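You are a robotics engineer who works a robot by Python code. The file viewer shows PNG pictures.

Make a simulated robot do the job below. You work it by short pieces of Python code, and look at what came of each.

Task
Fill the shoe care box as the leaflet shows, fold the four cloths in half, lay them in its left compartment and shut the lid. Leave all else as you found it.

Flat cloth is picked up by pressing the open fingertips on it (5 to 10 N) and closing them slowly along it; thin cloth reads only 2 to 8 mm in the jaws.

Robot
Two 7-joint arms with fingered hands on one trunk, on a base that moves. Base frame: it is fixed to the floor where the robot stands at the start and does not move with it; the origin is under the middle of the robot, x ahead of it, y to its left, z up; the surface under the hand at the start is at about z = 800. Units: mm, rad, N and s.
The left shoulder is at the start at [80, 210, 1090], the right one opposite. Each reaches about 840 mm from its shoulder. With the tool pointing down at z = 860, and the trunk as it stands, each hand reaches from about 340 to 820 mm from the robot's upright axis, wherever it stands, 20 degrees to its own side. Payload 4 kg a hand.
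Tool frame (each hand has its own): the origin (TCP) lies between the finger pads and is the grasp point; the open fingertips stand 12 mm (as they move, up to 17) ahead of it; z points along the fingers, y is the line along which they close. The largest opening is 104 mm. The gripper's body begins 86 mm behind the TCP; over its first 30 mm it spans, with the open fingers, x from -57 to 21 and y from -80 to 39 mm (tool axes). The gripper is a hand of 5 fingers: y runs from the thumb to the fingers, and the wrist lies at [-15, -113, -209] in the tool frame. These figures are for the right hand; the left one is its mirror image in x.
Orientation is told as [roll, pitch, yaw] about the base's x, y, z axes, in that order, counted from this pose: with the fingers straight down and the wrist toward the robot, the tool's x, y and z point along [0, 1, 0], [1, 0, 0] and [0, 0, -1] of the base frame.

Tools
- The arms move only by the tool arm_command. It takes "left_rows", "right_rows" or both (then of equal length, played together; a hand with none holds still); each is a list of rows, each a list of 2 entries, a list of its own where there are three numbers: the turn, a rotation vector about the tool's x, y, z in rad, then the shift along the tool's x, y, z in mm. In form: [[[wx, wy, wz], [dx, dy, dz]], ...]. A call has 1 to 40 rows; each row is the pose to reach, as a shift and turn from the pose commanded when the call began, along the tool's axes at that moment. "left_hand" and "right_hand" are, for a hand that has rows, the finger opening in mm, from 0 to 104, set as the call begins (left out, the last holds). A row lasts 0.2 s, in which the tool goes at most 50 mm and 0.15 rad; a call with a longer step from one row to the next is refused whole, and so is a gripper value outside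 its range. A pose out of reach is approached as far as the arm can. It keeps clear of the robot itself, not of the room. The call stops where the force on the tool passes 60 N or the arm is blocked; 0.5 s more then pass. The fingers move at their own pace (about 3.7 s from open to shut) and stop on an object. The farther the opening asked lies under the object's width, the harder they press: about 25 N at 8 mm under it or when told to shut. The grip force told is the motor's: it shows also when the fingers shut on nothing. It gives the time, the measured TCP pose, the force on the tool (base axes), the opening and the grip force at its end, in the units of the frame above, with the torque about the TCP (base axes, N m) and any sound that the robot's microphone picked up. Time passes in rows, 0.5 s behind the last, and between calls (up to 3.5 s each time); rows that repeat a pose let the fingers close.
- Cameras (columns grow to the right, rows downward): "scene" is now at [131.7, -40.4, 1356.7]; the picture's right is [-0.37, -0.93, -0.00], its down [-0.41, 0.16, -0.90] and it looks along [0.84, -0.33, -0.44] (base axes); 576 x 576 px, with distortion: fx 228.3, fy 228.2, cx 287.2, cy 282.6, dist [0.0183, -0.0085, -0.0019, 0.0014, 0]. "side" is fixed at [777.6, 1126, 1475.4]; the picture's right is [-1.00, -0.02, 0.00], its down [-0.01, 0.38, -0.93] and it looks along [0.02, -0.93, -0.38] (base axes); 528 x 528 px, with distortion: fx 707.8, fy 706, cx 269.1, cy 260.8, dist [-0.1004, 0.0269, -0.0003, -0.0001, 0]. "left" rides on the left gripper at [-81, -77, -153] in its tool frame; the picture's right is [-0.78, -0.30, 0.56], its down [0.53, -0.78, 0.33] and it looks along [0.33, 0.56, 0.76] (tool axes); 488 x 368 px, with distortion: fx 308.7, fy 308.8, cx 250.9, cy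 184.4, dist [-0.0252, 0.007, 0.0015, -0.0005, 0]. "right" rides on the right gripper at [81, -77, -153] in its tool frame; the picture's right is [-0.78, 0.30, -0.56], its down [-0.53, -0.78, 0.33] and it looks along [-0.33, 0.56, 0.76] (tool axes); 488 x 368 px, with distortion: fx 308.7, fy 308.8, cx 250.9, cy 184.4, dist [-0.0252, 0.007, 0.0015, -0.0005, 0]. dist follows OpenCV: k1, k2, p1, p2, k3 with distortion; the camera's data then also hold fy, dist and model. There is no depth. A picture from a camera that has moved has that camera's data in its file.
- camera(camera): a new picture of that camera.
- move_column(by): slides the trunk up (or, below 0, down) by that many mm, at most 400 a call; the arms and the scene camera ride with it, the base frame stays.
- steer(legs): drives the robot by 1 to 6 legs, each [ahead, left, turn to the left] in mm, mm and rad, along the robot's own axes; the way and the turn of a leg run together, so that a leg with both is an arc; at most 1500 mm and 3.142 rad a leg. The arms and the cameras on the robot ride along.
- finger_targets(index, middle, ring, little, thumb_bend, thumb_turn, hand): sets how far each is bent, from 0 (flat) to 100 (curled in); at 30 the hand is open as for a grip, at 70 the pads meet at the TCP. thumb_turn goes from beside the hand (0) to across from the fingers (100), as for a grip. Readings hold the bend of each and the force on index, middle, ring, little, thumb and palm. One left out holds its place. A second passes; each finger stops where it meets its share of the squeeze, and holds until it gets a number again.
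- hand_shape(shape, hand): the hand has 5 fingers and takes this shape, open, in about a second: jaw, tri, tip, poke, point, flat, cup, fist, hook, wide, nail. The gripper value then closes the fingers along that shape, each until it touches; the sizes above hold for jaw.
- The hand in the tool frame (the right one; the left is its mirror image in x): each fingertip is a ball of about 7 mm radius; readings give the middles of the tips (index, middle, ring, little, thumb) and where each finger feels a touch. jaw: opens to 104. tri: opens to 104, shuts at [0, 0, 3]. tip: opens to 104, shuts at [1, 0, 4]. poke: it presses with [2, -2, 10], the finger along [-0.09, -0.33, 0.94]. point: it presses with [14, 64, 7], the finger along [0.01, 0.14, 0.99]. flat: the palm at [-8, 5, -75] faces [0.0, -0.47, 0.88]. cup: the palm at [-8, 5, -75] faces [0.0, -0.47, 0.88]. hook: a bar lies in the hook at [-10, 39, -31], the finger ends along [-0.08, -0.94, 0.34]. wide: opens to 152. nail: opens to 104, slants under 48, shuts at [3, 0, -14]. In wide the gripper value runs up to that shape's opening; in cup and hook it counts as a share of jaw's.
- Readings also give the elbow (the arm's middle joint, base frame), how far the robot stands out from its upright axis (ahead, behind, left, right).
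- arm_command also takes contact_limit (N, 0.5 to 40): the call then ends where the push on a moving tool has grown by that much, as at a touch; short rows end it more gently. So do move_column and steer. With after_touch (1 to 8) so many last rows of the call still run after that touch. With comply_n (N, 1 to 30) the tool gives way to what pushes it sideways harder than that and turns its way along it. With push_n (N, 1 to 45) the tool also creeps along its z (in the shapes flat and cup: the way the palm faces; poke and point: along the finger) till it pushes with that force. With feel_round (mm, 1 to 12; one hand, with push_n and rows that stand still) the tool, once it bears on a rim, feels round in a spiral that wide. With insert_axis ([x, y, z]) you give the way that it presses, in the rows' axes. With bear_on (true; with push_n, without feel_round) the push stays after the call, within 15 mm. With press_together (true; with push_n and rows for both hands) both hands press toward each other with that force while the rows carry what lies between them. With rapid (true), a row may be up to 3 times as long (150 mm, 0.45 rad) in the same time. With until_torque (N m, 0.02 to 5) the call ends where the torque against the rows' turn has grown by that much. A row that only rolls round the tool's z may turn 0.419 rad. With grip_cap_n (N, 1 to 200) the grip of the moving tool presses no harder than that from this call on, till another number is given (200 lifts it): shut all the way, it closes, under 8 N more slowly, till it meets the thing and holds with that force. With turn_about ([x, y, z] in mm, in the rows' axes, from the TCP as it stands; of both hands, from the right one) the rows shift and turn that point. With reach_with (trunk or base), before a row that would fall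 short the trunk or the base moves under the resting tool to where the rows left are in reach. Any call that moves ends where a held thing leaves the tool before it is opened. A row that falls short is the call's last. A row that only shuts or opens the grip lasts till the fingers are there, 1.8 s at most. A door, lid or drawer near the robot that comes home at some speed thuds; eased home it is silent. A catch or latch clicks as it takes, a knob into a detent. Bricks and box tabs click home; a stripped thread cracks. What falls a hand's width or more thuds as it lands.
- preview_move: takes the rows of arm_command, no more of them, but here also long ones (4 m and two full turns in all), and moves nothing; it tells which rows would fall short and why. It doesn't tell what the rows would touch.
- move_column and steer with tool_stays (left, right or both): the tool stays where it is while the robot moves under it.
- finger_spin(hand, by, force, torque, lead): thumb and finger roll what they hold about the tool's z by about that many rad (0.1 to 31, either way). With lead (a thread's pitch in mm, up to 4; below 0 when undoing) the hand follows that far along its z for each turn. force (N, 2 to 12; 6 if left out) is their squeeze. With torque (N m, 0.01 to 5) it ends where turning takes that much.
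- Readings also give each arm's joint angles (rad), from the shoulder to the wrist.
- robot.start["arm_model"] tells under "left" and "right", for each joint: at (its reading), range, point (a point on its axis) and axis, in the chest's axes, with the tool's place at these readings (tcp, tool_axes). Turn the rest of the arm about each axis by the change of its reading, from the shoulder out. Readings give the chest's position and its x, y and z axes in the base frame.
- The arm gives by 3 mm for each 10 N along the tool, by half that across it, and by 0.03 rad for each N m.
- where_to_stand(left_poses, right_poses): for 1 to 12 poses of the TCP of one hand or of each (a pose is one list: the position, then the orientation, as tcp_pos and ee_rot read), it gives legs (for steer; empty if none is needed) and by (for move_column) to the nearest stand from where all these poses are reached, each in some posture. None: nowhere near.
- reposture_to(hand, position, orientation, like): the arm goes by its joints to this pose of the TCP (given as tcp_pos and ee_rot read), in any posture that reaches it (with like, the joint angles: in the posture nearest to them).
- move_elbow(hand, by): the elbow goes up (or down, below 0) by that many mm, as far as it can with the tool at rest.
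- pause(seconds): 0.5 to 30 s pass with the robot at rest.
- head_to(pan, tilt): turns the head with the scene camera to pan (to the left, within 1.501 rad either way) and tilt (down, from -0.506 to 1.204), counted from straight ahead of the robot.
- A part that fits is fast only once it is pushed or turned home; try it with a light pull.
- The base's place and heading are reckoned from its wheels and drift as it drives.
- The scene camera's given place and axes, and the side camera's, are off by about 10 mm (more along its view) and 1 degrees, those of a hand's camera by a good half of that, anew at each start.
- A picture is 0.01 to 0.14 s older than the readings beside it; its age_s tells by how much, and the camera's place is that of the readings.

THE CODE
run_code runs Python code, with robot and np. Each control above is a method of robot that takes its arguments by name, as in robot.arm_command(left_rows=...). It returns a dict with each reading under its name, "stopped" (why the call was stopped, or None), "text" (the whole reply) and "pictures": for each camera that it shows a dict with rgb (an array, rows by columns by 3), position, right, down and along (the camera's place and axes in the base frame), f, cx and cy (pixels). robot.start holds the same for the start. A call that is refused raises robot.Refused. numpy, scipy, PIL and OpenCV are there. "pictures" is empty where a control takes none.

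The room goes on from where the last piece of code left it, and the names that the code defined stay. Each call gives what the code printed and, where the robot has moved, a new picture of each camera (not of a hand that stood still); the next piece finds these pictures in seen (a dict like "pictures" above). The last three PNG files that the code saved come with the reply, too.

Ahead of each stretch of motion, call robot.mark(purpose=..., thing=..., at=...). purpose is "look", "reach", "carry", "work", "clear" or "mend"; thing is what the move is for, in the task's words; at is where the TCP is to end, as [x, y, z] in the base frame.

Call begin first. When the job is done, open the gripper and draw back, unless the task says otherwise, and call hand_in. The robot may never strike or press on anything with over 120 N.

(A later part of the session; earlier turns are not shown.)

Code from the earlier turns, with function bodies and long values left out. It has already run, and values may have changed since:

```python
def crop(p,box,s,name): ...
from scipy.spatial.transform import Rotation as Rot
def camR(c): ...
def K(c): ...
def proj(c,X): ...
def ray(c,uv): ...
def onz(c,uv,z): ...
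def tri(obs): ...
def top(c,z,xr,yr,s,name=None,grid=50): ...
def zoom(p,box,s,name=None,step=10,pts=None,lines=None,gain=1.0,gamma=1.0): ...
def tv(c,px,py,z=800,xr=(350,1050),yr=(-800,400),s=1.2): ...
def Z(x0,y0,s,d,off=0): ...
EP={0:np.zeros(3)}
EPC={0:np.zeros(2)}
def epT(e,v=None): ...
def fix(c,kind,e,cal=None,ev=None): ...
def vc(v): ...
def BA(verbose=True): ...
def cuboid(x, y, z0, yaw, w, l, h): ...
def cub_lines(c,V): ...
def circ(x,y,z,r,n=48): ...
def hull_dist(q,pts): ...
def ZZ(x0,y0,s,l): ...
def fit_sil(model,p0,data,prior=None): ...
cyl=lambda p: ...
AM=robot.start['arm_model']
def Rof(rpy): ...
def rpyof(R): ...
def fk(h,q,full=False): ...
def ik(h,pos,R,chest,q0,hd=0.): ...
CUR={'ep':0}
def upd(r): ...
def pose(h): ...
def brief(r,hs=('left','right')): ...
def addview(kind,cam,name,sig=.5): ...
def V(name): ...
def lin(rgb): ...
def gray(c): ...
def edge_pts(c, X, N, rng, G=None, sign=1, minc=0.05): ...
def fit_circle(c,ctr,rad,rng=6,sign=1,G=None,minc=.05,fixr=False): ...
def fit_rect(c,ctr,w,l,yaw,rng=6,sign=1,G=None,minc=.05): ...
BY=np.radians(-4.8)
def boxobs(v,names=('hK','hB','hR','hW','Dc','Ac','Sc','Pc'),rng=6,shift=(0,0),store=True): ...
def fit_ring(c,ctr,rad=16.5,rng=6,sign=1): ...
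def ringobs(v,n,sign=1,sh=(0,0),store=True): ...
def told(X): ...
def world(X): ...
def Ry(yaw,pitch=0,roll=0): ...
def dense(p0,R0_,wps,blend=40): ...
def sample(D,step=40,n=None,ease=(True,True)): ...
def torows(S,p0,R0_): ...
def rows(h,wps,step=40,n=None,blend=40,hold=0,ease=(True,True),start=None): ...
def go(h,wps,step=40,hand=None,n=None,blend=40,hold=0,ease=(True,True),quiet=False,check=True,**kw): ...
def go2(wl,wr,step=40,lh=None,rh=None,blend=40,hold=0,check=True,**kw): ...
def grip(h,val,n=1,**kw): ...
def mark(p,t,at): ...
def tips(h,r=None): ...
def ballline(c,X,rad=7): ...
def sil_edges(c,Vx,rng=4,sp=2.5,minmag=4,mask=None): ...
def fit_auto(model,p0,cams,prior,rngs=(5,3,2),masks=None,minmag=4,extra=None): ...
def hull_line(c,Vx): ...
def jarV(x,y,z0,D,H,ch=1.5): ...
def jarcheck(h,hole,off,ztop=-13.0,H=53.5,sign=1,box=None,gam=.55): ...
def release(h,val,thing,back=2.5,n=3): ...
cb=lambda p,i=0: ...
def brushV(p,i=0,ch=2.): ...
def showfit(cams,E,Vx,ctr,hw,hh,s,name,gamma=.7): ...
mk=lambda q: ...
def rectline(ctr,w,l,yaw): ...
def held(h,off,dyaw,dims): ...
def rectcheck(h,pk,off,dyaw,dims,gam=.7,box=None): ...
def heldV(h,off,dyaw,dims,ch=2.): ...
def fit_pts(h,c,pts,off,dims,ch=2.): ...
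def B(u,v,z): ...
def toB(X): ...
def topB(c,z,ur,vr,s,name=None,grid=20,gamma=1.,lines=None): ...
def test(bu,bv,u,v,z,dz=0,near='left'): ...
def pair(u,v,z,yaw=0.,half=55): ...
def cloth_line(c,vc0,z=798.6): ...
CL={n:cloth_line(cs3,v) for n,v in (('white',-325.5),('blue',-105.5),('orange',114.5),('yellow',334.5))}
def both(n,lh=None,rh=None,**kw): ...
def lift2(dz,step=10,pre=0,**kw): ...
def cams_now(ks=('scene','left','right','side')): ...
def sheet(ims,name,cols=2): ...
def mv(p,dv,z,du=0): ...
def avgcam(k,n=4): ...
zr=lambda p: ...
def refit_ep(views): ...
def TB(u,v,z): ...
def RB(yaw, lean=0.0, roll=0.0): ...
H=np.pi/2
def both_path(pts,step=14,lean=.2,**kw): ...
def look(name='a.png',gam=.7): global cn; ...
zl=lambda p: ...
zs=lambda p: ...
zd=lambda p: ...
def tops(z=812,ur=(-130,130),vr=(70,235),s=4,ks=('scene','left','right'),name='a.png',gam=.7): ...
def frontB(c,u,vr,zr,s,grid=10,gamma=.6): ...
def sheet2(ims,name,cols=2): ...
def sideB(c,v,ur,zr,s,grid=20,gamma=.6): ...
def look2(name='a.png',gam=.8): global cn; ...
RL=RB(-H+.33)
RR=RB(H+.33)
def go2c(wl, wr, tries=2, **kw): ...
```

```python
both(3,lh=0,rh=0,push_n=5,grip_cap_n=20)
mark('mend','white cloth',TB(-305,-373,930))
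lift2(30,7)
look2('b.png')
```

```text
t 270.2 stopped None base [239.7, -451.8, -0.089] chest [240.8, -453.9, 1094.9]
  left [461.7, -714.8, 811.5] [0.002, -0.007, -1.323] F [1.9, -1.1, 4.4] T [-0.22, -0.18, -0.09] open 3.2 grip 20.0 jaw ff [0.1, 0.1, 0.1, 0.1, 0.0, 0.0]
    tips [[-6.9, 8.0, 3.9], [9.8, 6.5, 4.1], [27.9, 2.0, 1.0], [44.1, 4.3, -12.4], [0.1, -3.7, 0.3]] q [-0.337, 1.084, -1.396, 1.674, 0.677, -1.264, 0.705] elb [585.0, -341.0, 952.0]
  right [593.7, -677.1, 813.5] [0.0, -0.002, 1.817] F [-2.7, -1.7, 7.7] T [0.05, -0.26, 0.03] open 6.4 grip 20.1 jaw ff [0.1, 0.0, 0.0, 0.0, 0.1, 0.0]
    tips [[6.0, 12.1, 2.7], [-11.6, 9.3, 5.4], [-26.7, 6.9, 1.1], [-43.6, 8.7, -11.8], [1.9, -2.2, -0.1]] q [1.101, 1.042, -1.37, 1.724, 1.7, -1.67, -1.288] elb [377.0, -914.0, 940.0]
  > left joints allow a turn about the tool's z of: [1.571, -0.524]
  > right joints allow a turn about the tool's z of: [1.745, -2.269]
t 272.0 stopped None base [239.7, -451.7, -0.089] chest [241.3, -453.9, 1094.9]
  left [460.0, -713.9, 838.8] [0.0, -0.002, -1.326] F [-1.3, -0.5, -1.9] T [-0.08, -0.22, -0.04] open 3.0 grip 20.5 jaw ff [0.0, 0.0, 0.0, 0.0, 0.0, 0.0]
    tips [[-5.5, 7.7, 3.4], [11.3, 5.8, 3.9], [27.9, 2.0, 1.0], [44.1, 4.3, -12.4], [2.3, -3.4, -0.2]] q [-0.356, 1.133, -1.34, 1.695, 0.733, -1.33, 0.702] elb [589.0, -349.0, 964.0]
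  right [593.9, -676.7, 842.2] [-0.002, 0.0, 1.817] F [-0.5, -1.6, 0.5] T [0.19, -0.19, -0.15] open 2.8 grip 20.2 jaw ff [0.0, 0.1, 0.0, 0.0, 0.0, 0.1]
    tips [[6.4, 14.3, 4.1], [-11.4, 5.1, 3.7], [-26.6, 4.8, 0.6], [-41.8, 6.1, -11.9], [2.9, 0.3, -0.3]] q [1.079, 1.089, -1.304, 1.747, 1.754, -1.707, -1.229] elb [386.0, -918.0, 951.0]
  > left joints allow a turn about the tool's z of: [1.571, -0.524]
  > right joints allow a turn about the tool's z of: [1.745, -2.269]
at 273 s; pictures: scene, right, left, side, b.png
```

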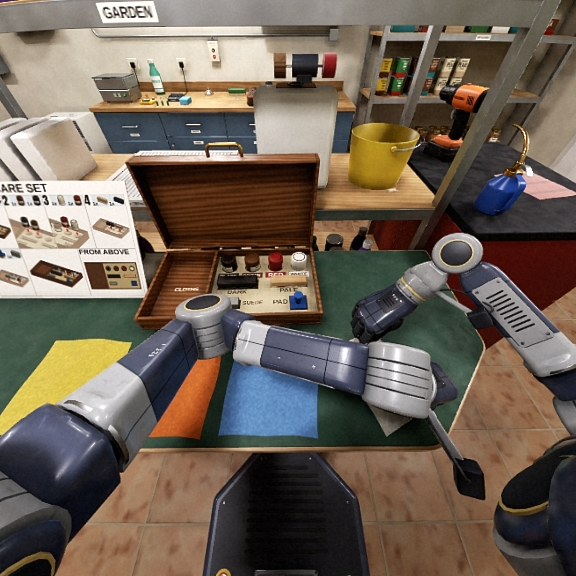

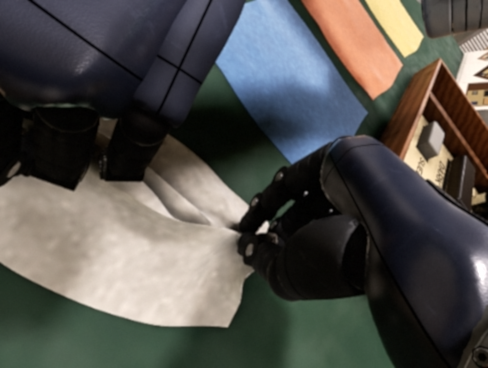

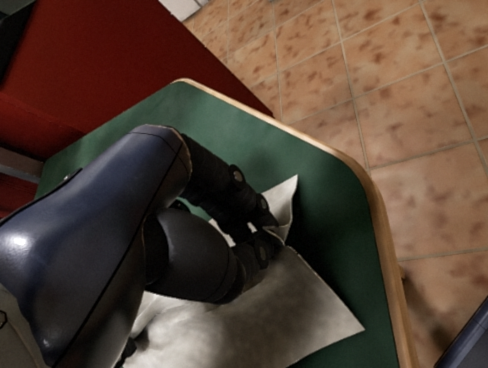

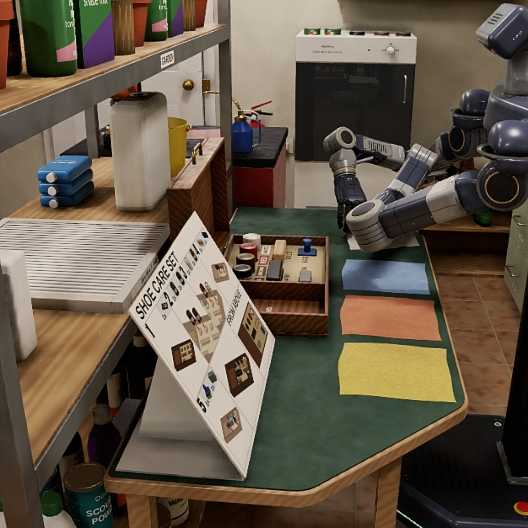

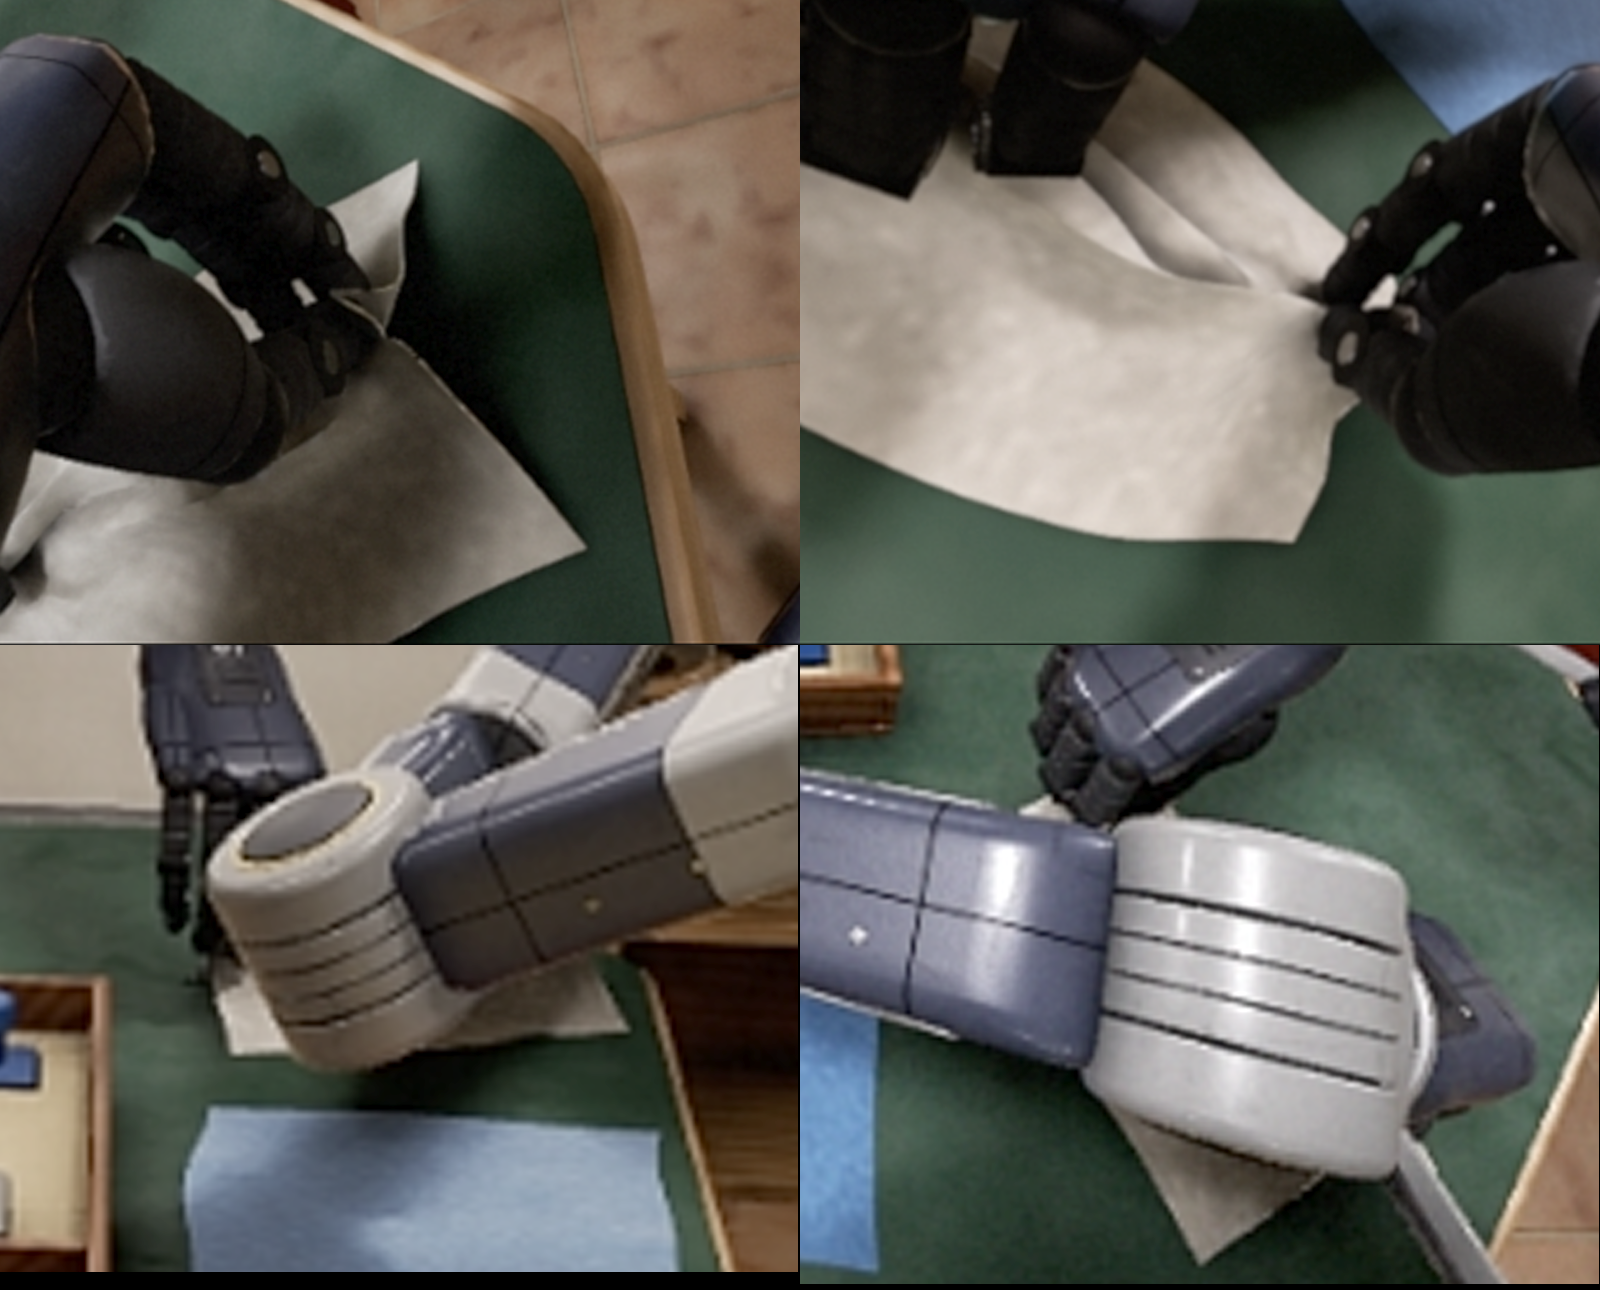

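```python
SEPW=138.
def pair2(u,v,z,yaw,sep,lean=0.,rl=0.,rr=0.,b=40):
    d=np.array([np.cos(yaw),np.sin(yaw)])*sep/2
    return (TB(u-d[0],v-d[1],z),RB(-H+yaw,0,rl),b),(TB(u+d[0],v+d[1],z),RB(H+yaw,lean,rr),b)
def path2(pts,sep,**kw):
    W=[pair2(p[0],p[1],p[2],p[3],sep,*p[4:]) for p in pts]
    return go2([w[0] for w in W],[w[1] for w in W],**kw)
mark('mend','white cloth',TB(-92,-165,980))
path2([(-238,-345,905,.3,0,0,0,30),(-190,-270,978,.12,.08,0,0,60),(-23,-165,980,.03,.15,0,0,40)],SEPW,step=36)
cn=cams_now()
sheet2([zoom(cn['left'],(130,130,430,368),2.6,step=0,gamma=.7),zoom(cn['right'],(30,130,330,368),2.6,step=0,gamma=.7),sideB(cn['side'],-165,(-140,100),(850,1020),3.4),frontB(cn['scene'],-112,(-240,-90),(850,1020),3.6,grid=20)],'a.png')
```

```text
rows 13
t 276.6 stopped None base [239.7, -451.7, -0.089] chest [242.7, -452.8, 1095.0]
  left [689.9, -526.5, 979.1] [-0.002, 0.002, -1.62] F [-0.8, -0.1, 0.0] T [-0.14, -0.29, -0.06] open 1.8 grip 19.7 jaw ff [0.0, 0.0, 0.1, 0.0, 0.0, 0.1]
    tips [[-8.2, 6.5, 3.2], [9.5, 7.1, 3.7], [27.6, 1.3, 1.0], [42.5, 3.1, -12.0], [0.1, -4.3, 0.5]] q [0.234, 1.309, -0.874, 1.485, 1.47, -1.623, -0.403] elb [618.0, -193.0, 1005.0]
  right [827.7, -534.5, 978.8] [-0.152, 0.003, 1.515] F [-1.9, 0.6, 1.4] T [-0.21, -0.27, 0.11] open 1.4 grip 19.8 jaw ff [0.0, 0.1, 0.0, 0.0, 0.0, 0.0]
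    tips [[6.4, 14.3, 4.1], [-12.4, 2.4, 3.5], [-26.9, 3.9, 1.0], [-41.8, 6.1, -11.9], [2.9, 0.3, -0.3]] q [0.312, 1.546, -1.115, 0.984, 1.737, -1.445, -0.986] elb [569.0, -802.0, 1079.0]
  > left joints allow a turn about the tool's z of: [1.396, -2.443]
  > right joints allow a turn about the tool's z of: [1.571, -0.698]
at 277 s; pictures: scene, right, left, side, a.png
```

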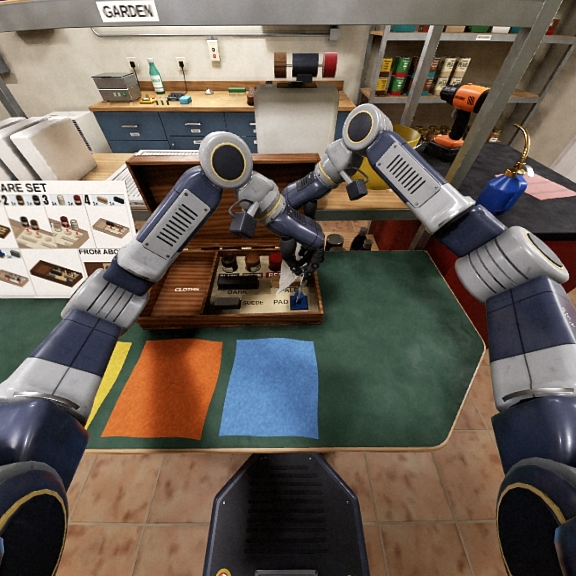

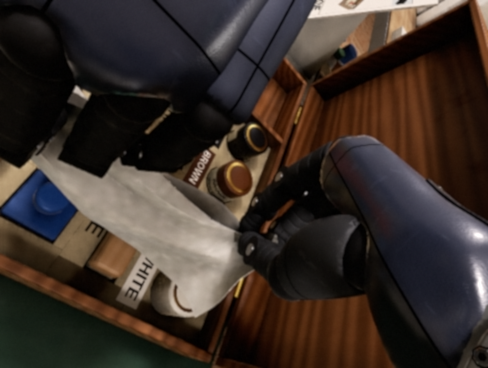

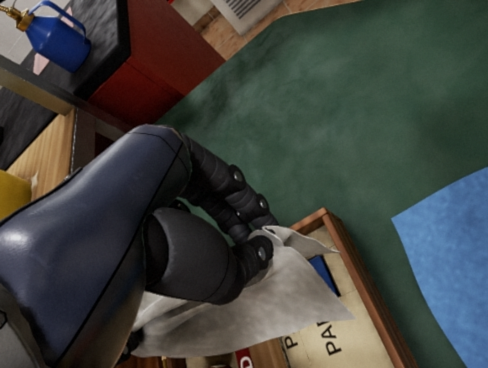

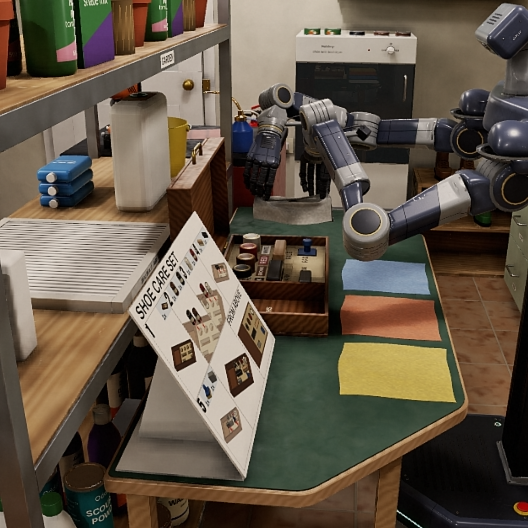

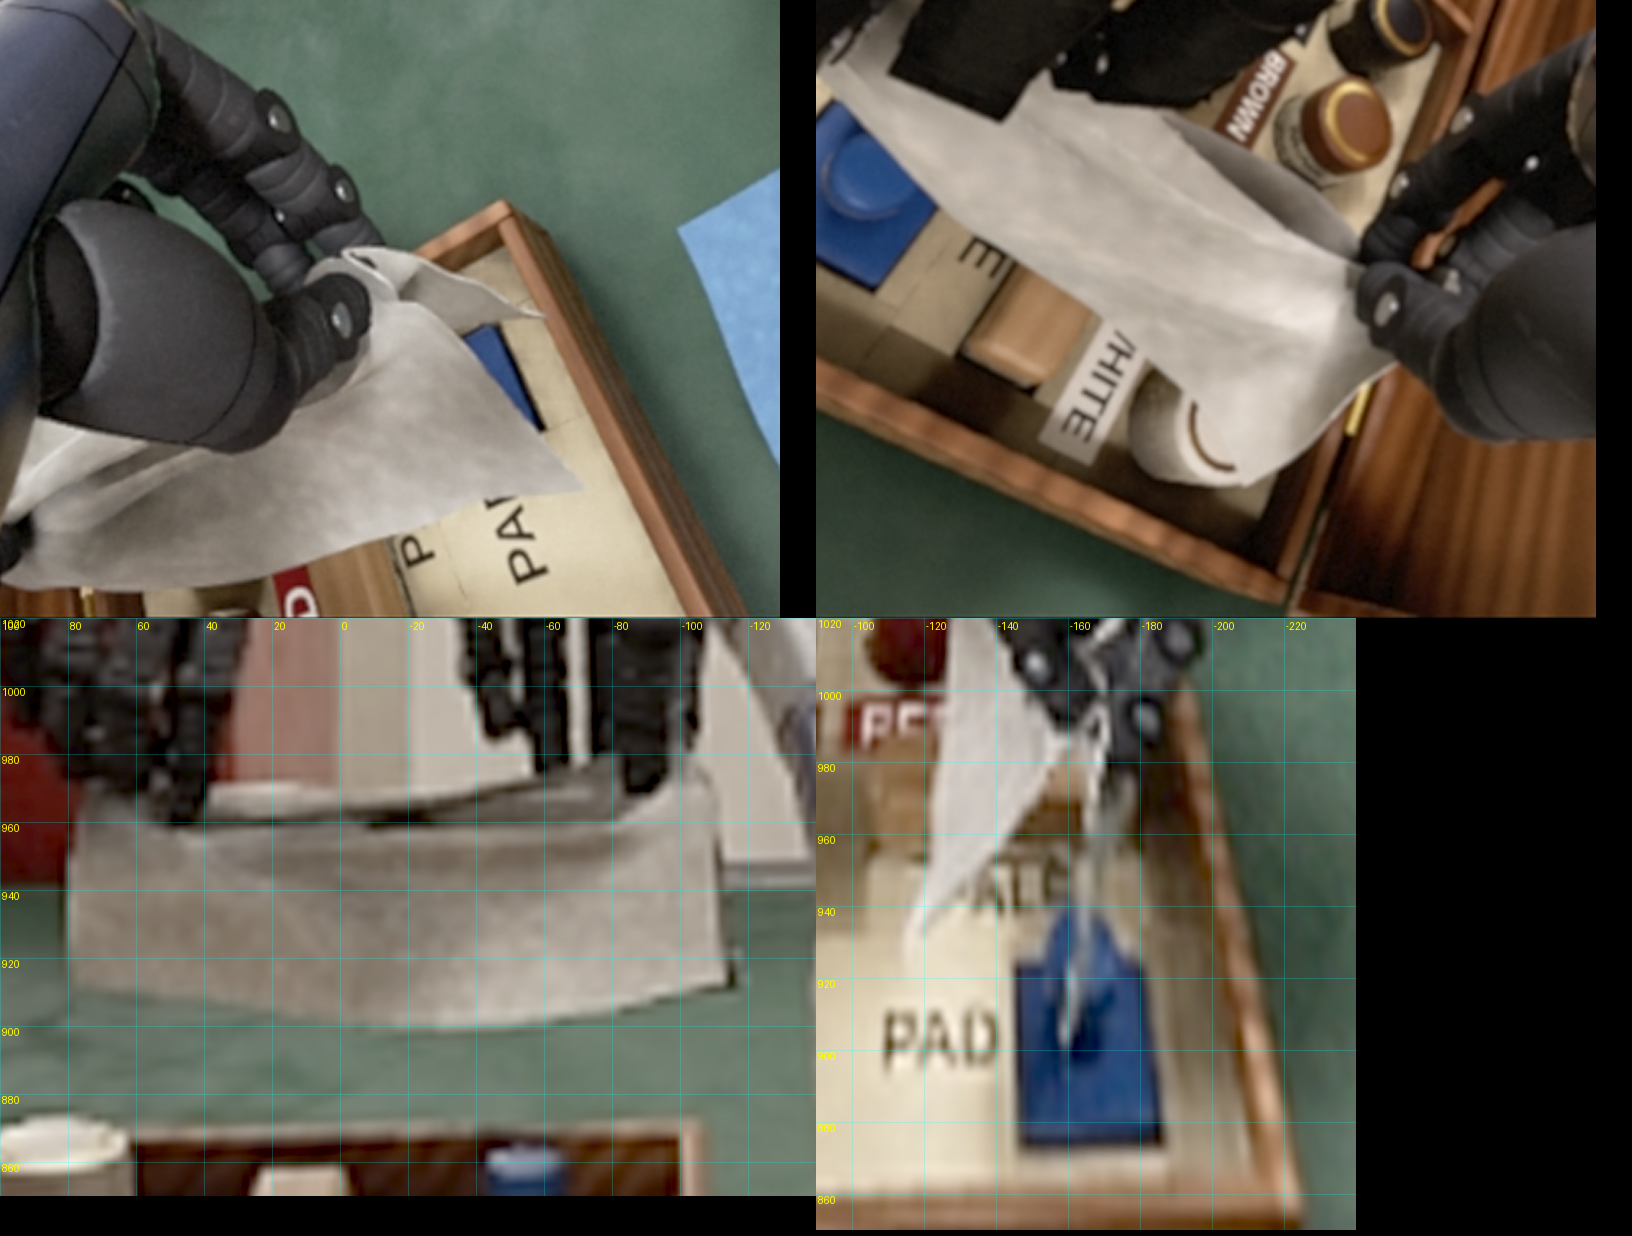

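```python
def P2(k,u,v,z): return proj(cn[k],B(u,v,z))
for nm,obs in (('near left',[(cn['left'],np.array([355,317.7])),(cn['scene'],P2('scene',-112,-113,921)),(cn['side'],P2('side',-113,-165,912))]),
               ('near right',[(cn['left'],np.array([340.8,251.5])),(cn['scene'],P2('scene',-112,-160,899))]),
               ('near apex',[(cn['left'],np.array([263,227.])),(cn['scene'],P2('scene',-112,-168,996))])):
    X,e=tri(obs); print(nm,toB(X).round(1),e)
sheet2([zoom(cn['right'],(30,130,300,340),3.4,step=20,gamma=.9),zoom(cn['left'],(110,200,370,368),3.5,step=20,gamma=.8),zoom(cn['scene'],(270,235,320,315),9,step=10,gamma=.9),zoom(cn['side'],(240,185,345,235),8.5,step=10,gamma=.7)],'a.png')
```

```text
near left [-115.7 -114.5  928.2] [array([-0.5,  1.7]), array([ 0.5, -0.7]), array([0.8, 0.5])]
near right [-121.9 -159.5  912.6] [array([0.4, 0.3]), array([ 0.1, -0.1])]
near apex [-105.8 -168.6  989.5] [array([-0.2, -0.1]), array([-0.,  0.])]
at 277 s; pictures: a.png
```

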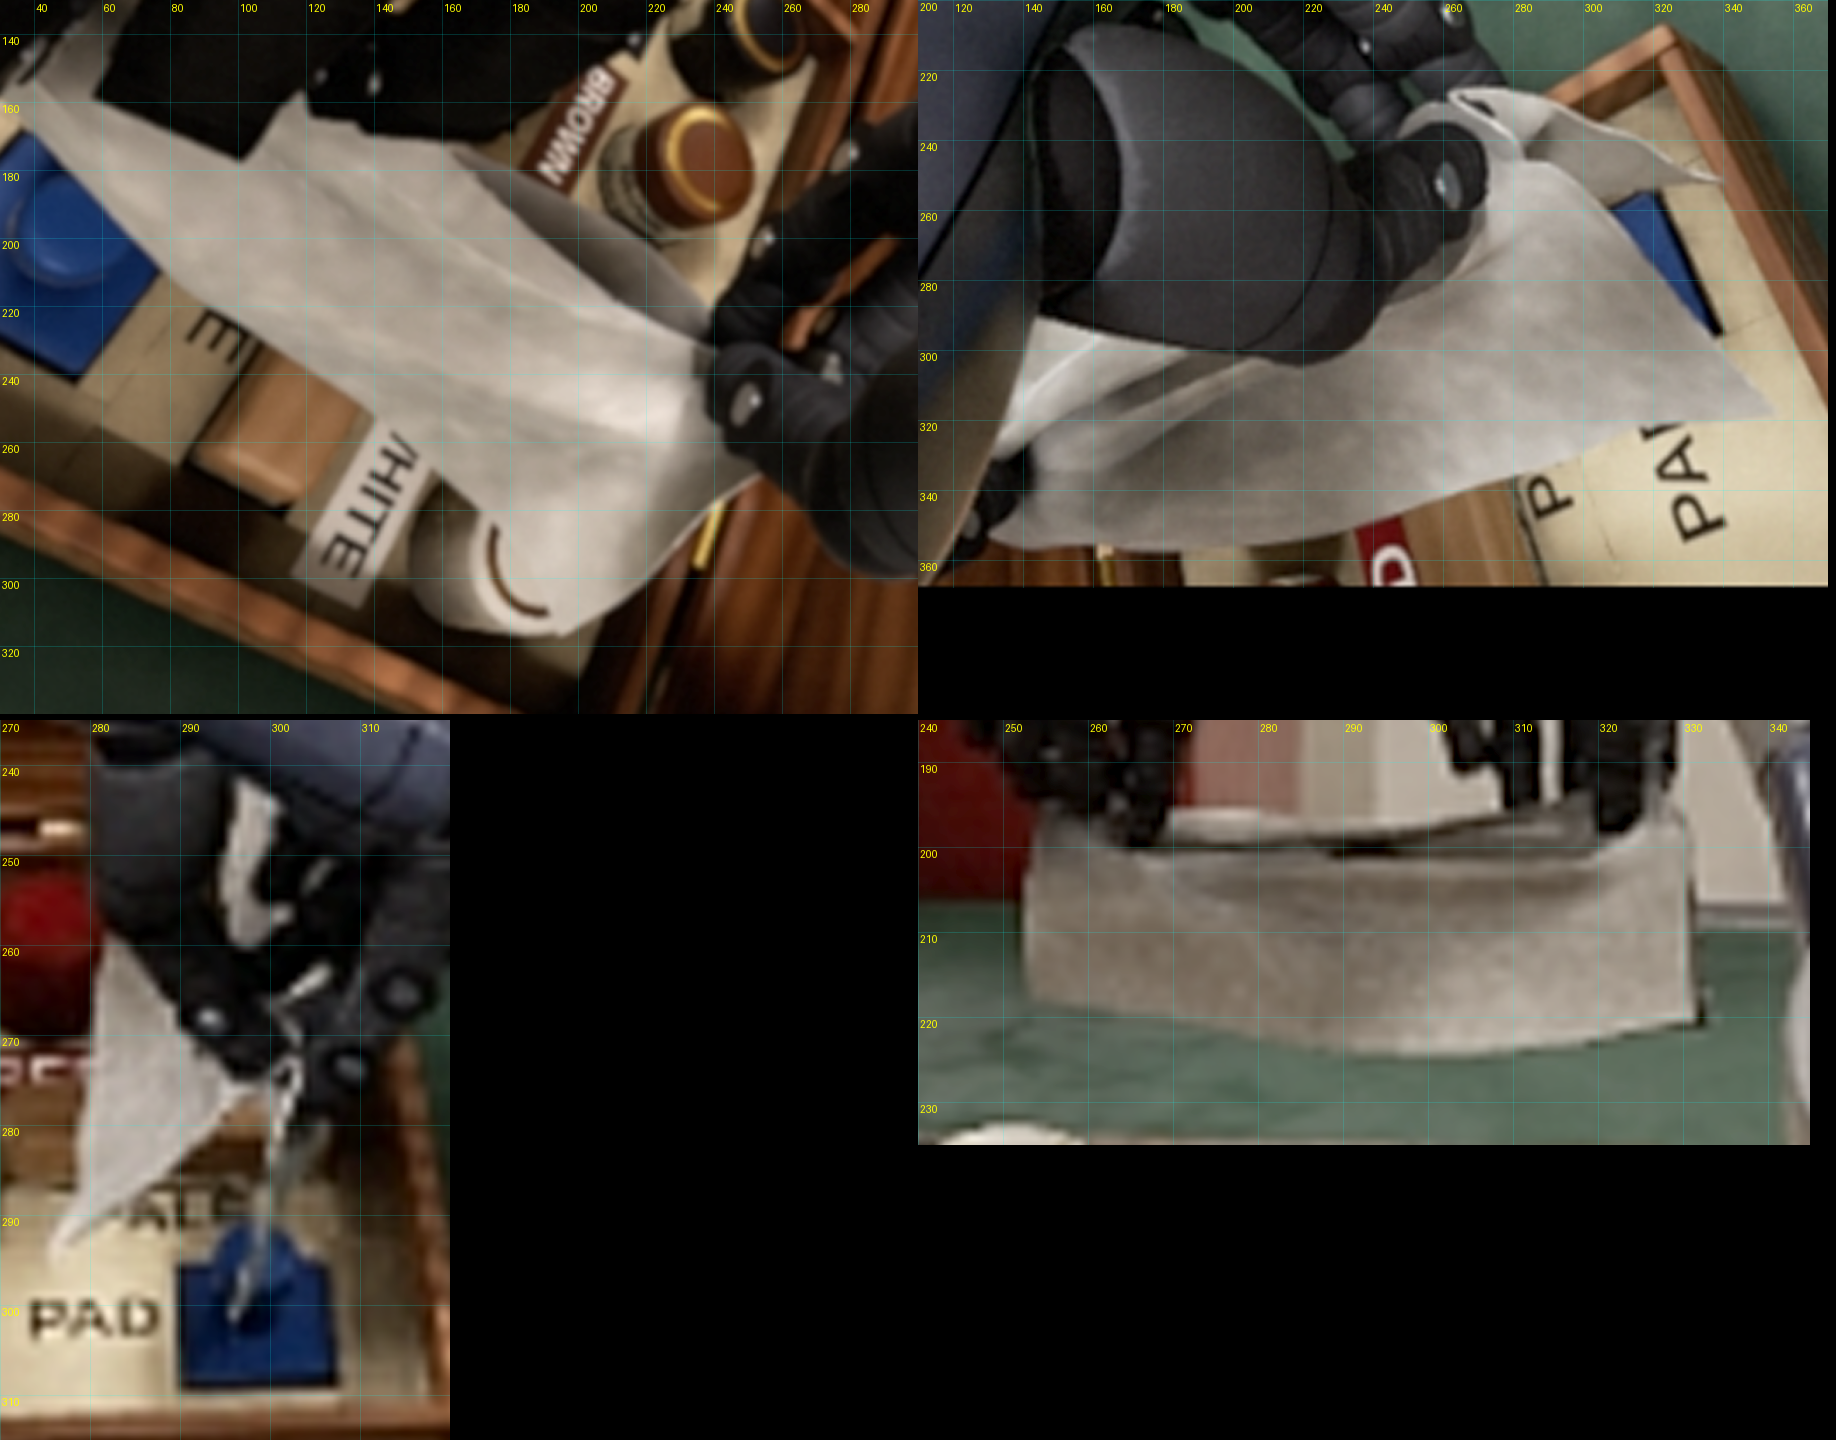

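```python
print(np.round(AM['left']['range'],2).tolist()); print(CL)
def test2(bu,bv,pts):
    ch=B(bu+4,bv,1094)
    for nm,(u,v,z,yaw,sep) in pts.items():
        o=[]
        for h,y,du in (('left',-H,-sep/2),('right',H,sep/2)):
            R=Rot.from_rotvec([0,0,BY]).as_matrix()@Ry(y+yaw)
            q,e=ik(h,B(u+du*np.cos(yaw),v+du*np.sin(yaw),z),R,ch,np.array([.6,1.2,-1.3,1.6,1.5,-1.5,-.6]),BY)
            o.append(f'{h[0]} {np.round(q,2).tolist()} e{e:.1f}')
        print('  ',nm,*o)
for bu,bv in ((-533,140),(-535,170),(-545,170),(-540,200)):
    print(bu,bv); test2(bu,bv,dict(blue=(-255,-108,812,-.05,144),orange=(-255,112,812,-.05,144),yellow=(-255,332,812,-.06,144),yellowhi=(-255,332,905,-.06,144),box=(-12,130,823,.03,144),boxhi=(-12,190,900,.03,144)))
```

```text
[[-1.87, 1.87], [-1.15, 2.16], [-2.57, 2.57], [0.03, 2.57], [-2.86, 2.86], [-2.01, 2.01], [-3.0, 3.0]]
{'white': (np.float64(-328.31841610831054), np.float64(-0.054054523345529425), np.float64(190.94664299054705), np.float64(0.9890307227250218)), 'blue': (np.float64(-108.00493999066126), np.float64(-0.05435318370316299), np.float64(190.503132318633), np.float64(1.0655253302671583)), 'orange': (np.float64(112.43590852077949), np.float64(-0.05445017109500604), np.float64(190.4081598232233), np.float64(1.1343650528887077)), 'yellow': (np.float64(332.2463575014445), np.float64(-0.05921236562978776), np.float64(190.31181694441386), np.float64(0.9965864135004238))}
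-533 140
   blue l [-0.35, 1.07, -1.36, 1.64, 0.9, -1.16, 0.28] e0.0 r [1.48, 1.2, -1.59, 1.86, 1.81, -1.4, -1.18] e0.0
   orange l [0.61, 0.97, -1.75, 2.32, 0.97, -1.21, 0.06] e0.0 r [0.82, 1.06, -1.55, 1.99, 1.37, -1.2, -0.44] e0.0
   yellow l [1.74, 1.57, -2.0, 2.36, 1.89, -0.98, -1.24] e0.0 r [-0.03, 1.09, -1.33, 1.54, 1.11, -1.12, -0.04] e0.0
   yellowhi l [1.71, 1.21, -1.29, 2.41, 2.05, -1.63, -0.86] e0.0 r [-0.05, 1.34, -1.26, 1.57, 1.3, -1.23, 0.04] e0.0
   box l [0.48, 1.14, -1.35, 1.55, 1.48, -1.22, -0.59] e0.0 r [0.18, 1.27, -1.11, 0.77, 1.62, -1.36, -1.14] e0.0
   boxhi l [0.64, 1.32, -1.27, 1.63, 1.7, -1.35, -0.61] e0.0 r [0.03, 1.42, -1.06, 0.69, 1.63, -1.42, -1.01] e0.0
-535 170
   blue l [-0.45, 1.1, -1.33, 1.52, 0.92, -1.14, 0.26] e0.0 r [1.51, 1.22, -1.57, 1.79, 1.85, -1.45, -1.28] e0.0
   orange l [0.44, 0.96, -1.68, 2.24, 0.94, -1.23, 0.13] e0.0 r [0.94, 1.07, -1.56, 2.0, 1.43, -1.21, -0.54] e0.0
   yellow l [1.63, 1.49, -1.99, 2.4, 1.76, -0.95, -1.03] e0.0 r [0.07, 1.08, -1.36, 1.63, 1.12, -1.14, -0.07] e0.0
   yellowhi l [1.58, 1.23, -1.3, 2.45, 2.0, -1.53, -0.71] e0.0 r [0.05, 1.33, -1.27, 1.66, 1.33, -1.23, 0.03] e0.0
   box l [0.38, 1.14, -1.33, 1.5, 1.45, -1.2, -0.55] e0.0 r [0.25, 1.27, -1.13, 0.79, 1.64, -1.39, -1.18] e0.0
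   boxhi l [0.55, 1.32, -1.26, 1.6, 1.66, -1.33, -0.56] e0.0 r [0.11, 1.42, -1.08, 0.74, 1.65, -1.44, -1.04] e0.0
-545 170
   blue l [-0.44, 1.1, -1.32, 1.5, 0.94, -1.13, 0.23] e0.0 r [1.48, 1.21, -1.55, 1.75, 1.84, -1.45, -1.27] e0.0
   orange l [0.45, 0.97, -1.66, 2.22, 0.97, -1.22, 0.09] e0.0 r [0.92, 1.07, -1.54, 1.96, 1.45, -1.22, -0.56] e0.0
   yellow l [1.61, 1.45, -1.96, 2.38, 1.75, -0.99, -1.01] e0.0 r [0.07, 1.08, -1.35, 1.6, 1.14, -1.13, -0.1] e0.0
   yellowhi l [1.54, 1.24, -1.31, 2.42, 1.99, -1.51, -0.72] e0.0 r [0.05, 1.33, -1.27, 1.62, 1.35, -1.23, -0.01] e0.0
   box l [0.37, 1.15, -1.31, 1.46, 1.46, -1.21, -0.58] e0.0 r [0.21, 1.28, -1.1, 0.71, 1.64, -1.4, -1.22] e0.0
   boxhi l [0.53, 1.32, -1.26, 1.55, 1.66, -1.33, -0.58] e0.0 r [0.07, 1.43, -1.06, 0.66, 1.64, -1.45, -1.08] e0.0
-540 200
   blue l [-0.54, 1.13, -1.29, 1.38, 0.95, -1.1, 0.22] e0.0 r [1.53, 1.24, -1.55, 1.7, 1.88, -1.49, -1.37] e0.0
   orange l [0.29, 0.97, -1.6, 2.15, 0.93, -1.23, 0.17] e0.0 r [1.04, 1.09, -1.57, 1.99, 1.5, -1.23, -0.64] e0.0
   yellow l [1.49, 1.39, -1.97, 2.42, 1.61, -0.97, -0.81] e0.0 r [0.19, 1.07, -1.39, 1.69, 1.15, -1.15, -0.11] e0.0
   yellowhi l [1.41, 1.26, -1.32, 2.47, 1.92, -1.43, -0.56] e0.0 r [0.15, 1.33, -1.28, 1.72, 1.37, -1.24, -0.01] e0.0
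   box l [0.28, 1.15, -1.3, 1.43, 1.42, -1.19, -0.52] e0.0 r [0.3, 1.28, -1.13, 0.77, 1.66, -1.42, -1.24] e0.0
   boxhi l [0.45, 1.32, -1.25, 1.54, 1.62, -1.31, -0.52] e0.0 r [0.17, 1.42, -1.09, 0.74, 1.68, -1.47, -1.08] e0.0
at 277 s; pictures: none, as the robot has not moved
```

```python
mark('mend','white cloth',TB(-84,128,980))
r=upd(robot.steer(legs=[[10,292,0]])); brief(r)
b=r['robot x, y, heading']; EP[4]=EP[3].copy(); EPC[4]=np.array(b[:2]); CUR['ep']=4
print(toB(world(np.array([b[0],b[1],0]))).round(1),[toB(world(pose(h)[0])).round(1) for h in ('left','right')])
cn=cams_now()
topB(cn['scene'],800,(-380,-120),(-230,450),2.8,'a.png',gamma=.8)
tops(847,(-140,150),(40,260),3,('scene','left','right'),'c.png')
```

```text
t 279.4 stopped None base [276.8, -165.5, -0.097] chest [278.0, -164.3, 1095.0]
  left [725.2, -239.4, 979.3] [-0.002, 0.0, -1.623] F [-1.1, -0.3, 0.1] T [-0.09, -0.37, -0.01] open 1.8 grip 19.8 jaw ff [0.1, 0.0, 0.0, 0.1, 0.0, 0.0]
    tips [[-8.2, 6.5, 3.2], [9.5, 7.1, 3.7], [27.6, 1.3, 1.0], [42.5, 3.1, -12.0], [0.1, -4.3, 0.5]] q [0.234, 1.311, -0.874, 1.484, 1.47, -1.625, -0.403] elb [655.0, 93.0, 1005.0]
  right [863.1, -247.5, 979.4] [-0.15, 0.007, 1.512] F [-0.5, -1.5, 1.9] T [0.12, -0.11, 0.15] open 1.4 grip 20.4 jaw ff [0.0, 0.0, 0.1, 0.0, 0.1, 0.0]
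    tips [[6.4, 14.3, 4.1], [-12.4, 2.4, 3.5], [-26.9, 3.9, 1.0], [-41.8, 6.1, -11.9], [2.9, 0.3, -0.3]] q [0.309, 1.55, -1.115, 0.977, 1.737, -1.449, -0.986] elb [604.0, -514.0, 1080.0]
[-534.   158.1    0. ] [array([-81. , 122. , 979.3]), array([ 57.1, 125.5, 979.4])]
at 280 s; pictures: scene, right, left, side, a.png, c.png
```

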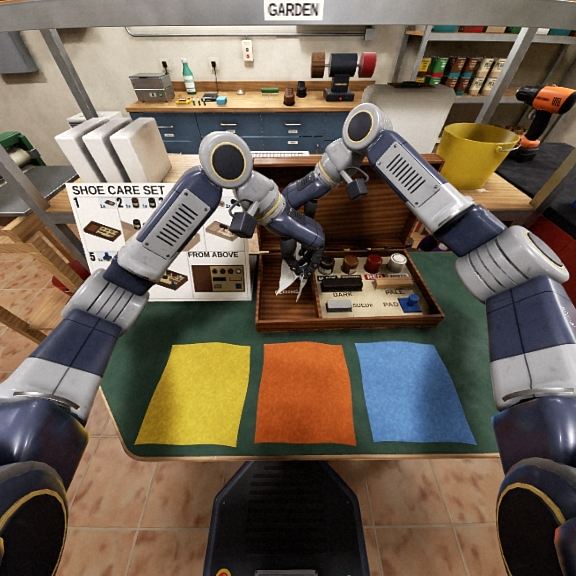

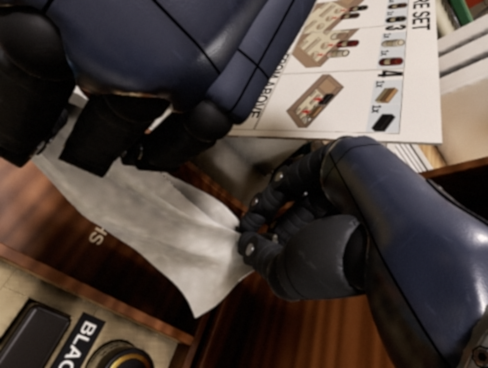

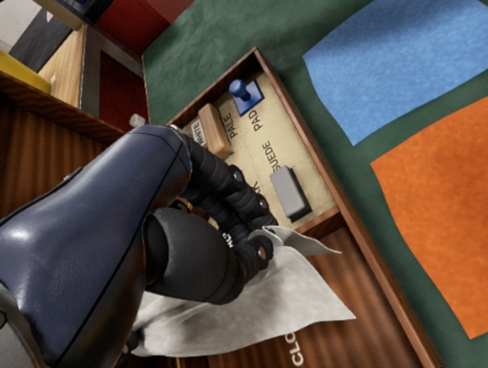

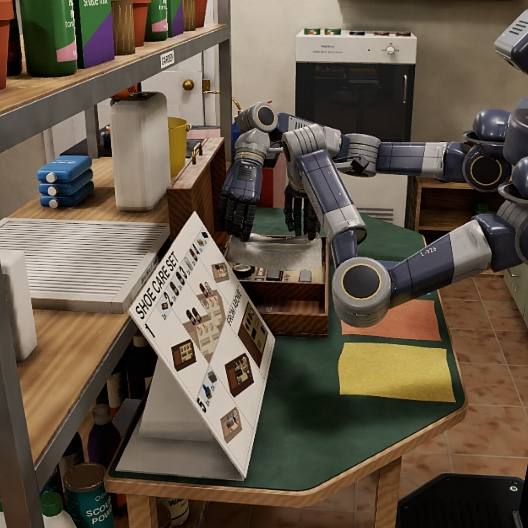

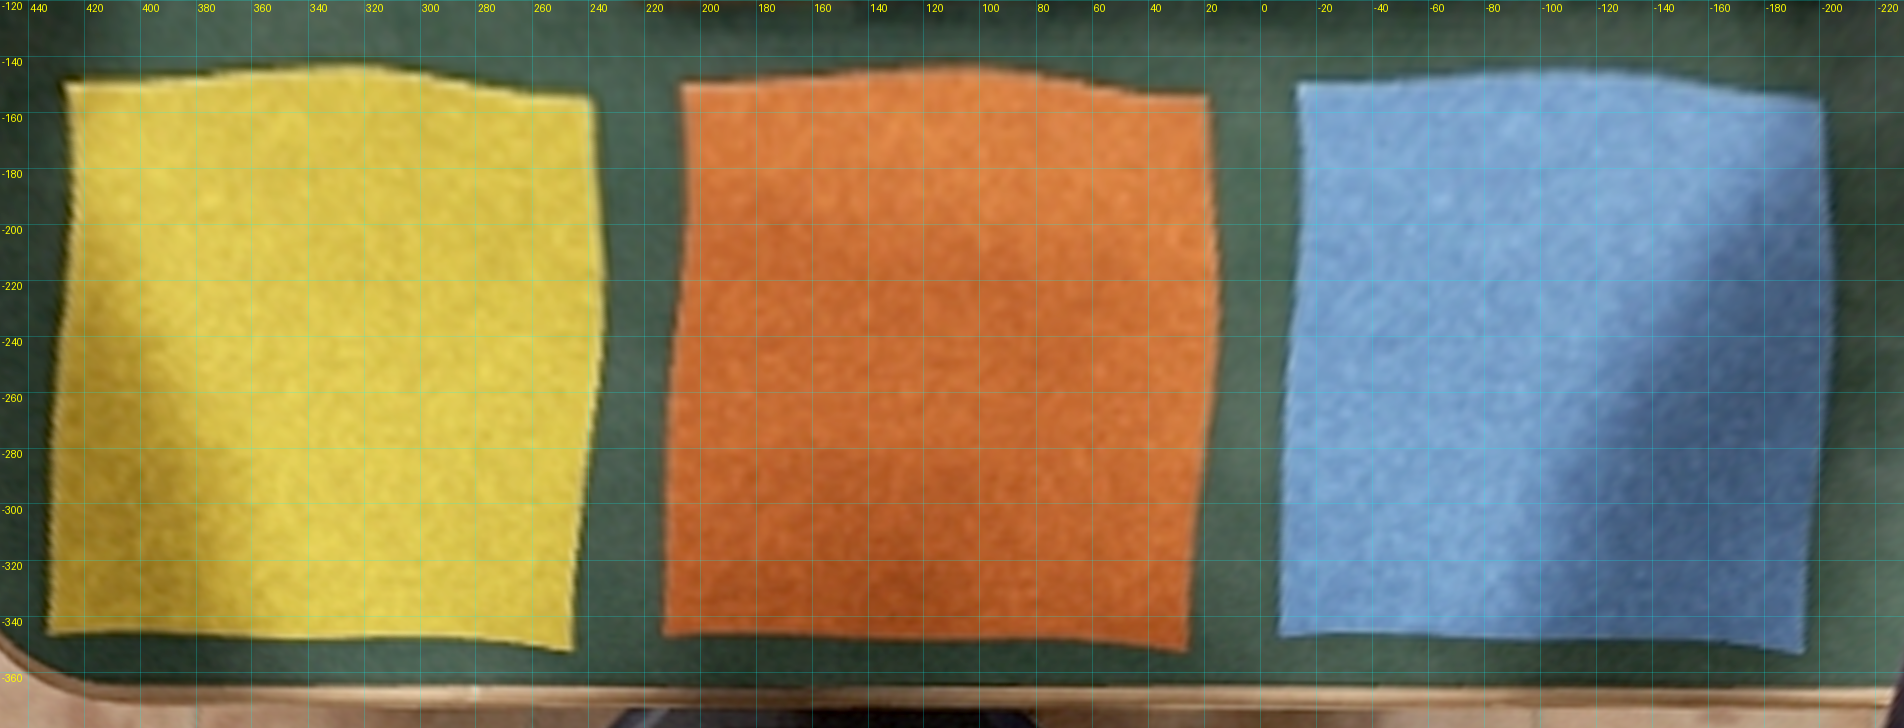

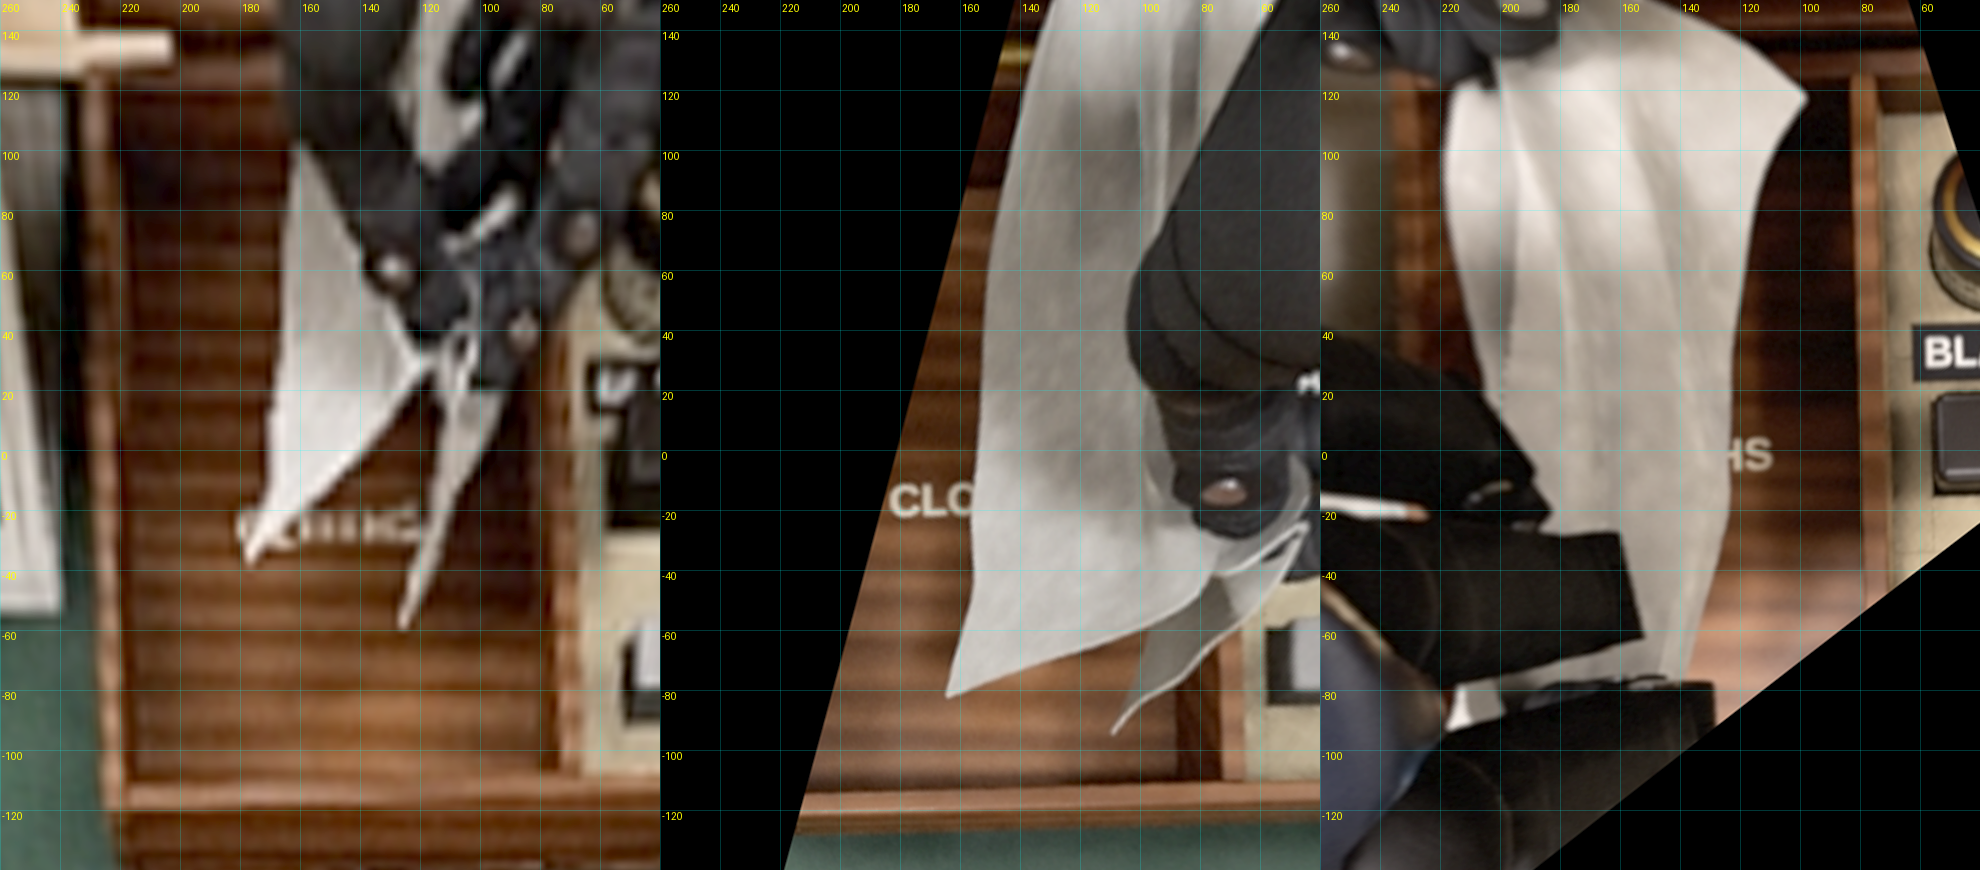

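```python
mark('mend','white cloth',TB(-72,130,824))
UC=-3
path2([(UC,165,945,.03,.2,0,-.2,25),(UC,196,897,.03,.2,0,-.27,10),(UC,196,878,.03,.2,0,-.27,8),(UC,165,866,.03,.2,0,-.22,12),(UC,148,850,.03,.2,0,-.18,10)],SEPW,step=20)
look('b.png'); tops()
```

```text
rows 13
t 282.6 stopped None base [276.9, -165.4, -0.097] chest [277.9, -164.9, 1096.0]
  left [736.5, -216.8, 850.5] [-0.002, 0.002, -1.623] F [-1.0, 0.7, 0.8] T [-0.11, -0.2, 0.01] open 1.8 grip 20.0 jaw ff [0.0, 0.0, 0.1, 0.1, 0.1, 0.1]
    tips [[-8.2, 6.5, 3.2], [9.5, 7.1, 3.7], [27.6, 1.3, 1.0], [42.5, 3.1, -12.0], [0.1, -4.3, 0.5]] q [0.361, 1.002, -1.014, 1.517, 1.3, -1.482, -0.625] elb [607.0, 120.0, 926.0]
  right [874.0, -224.0, 850.1] [-0.204, -0.18, 1.518] F [-0.6, 0.7, 1.3] T [-0.21, 0.16, 0.13] open 1.4 grip 20.3 jaw ff [0.1, 0.0, 0.0, 0.0, 0.0, 0.1]
    tips [[6.4, 14.3, 4.1], [-12.4, 2.4, 3.5], [-26.9, 3.9, 1.0], [-41.8, 6.1, -11.9], [2.9, 1.2, 0.6]] q [0.353, 1.21, -1.143, 1.021, 1.691, -1.161, -1.208] elb [578.0, -517.0, 982.0]
  > left joints allow a turn about the tool's z of: [1.92, -3.491]
  > right joints allow a turn about the tool's z of: [1.92, -1.047]
at 283 s; pictures: scene, right, left, side, b.png, a.png
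```

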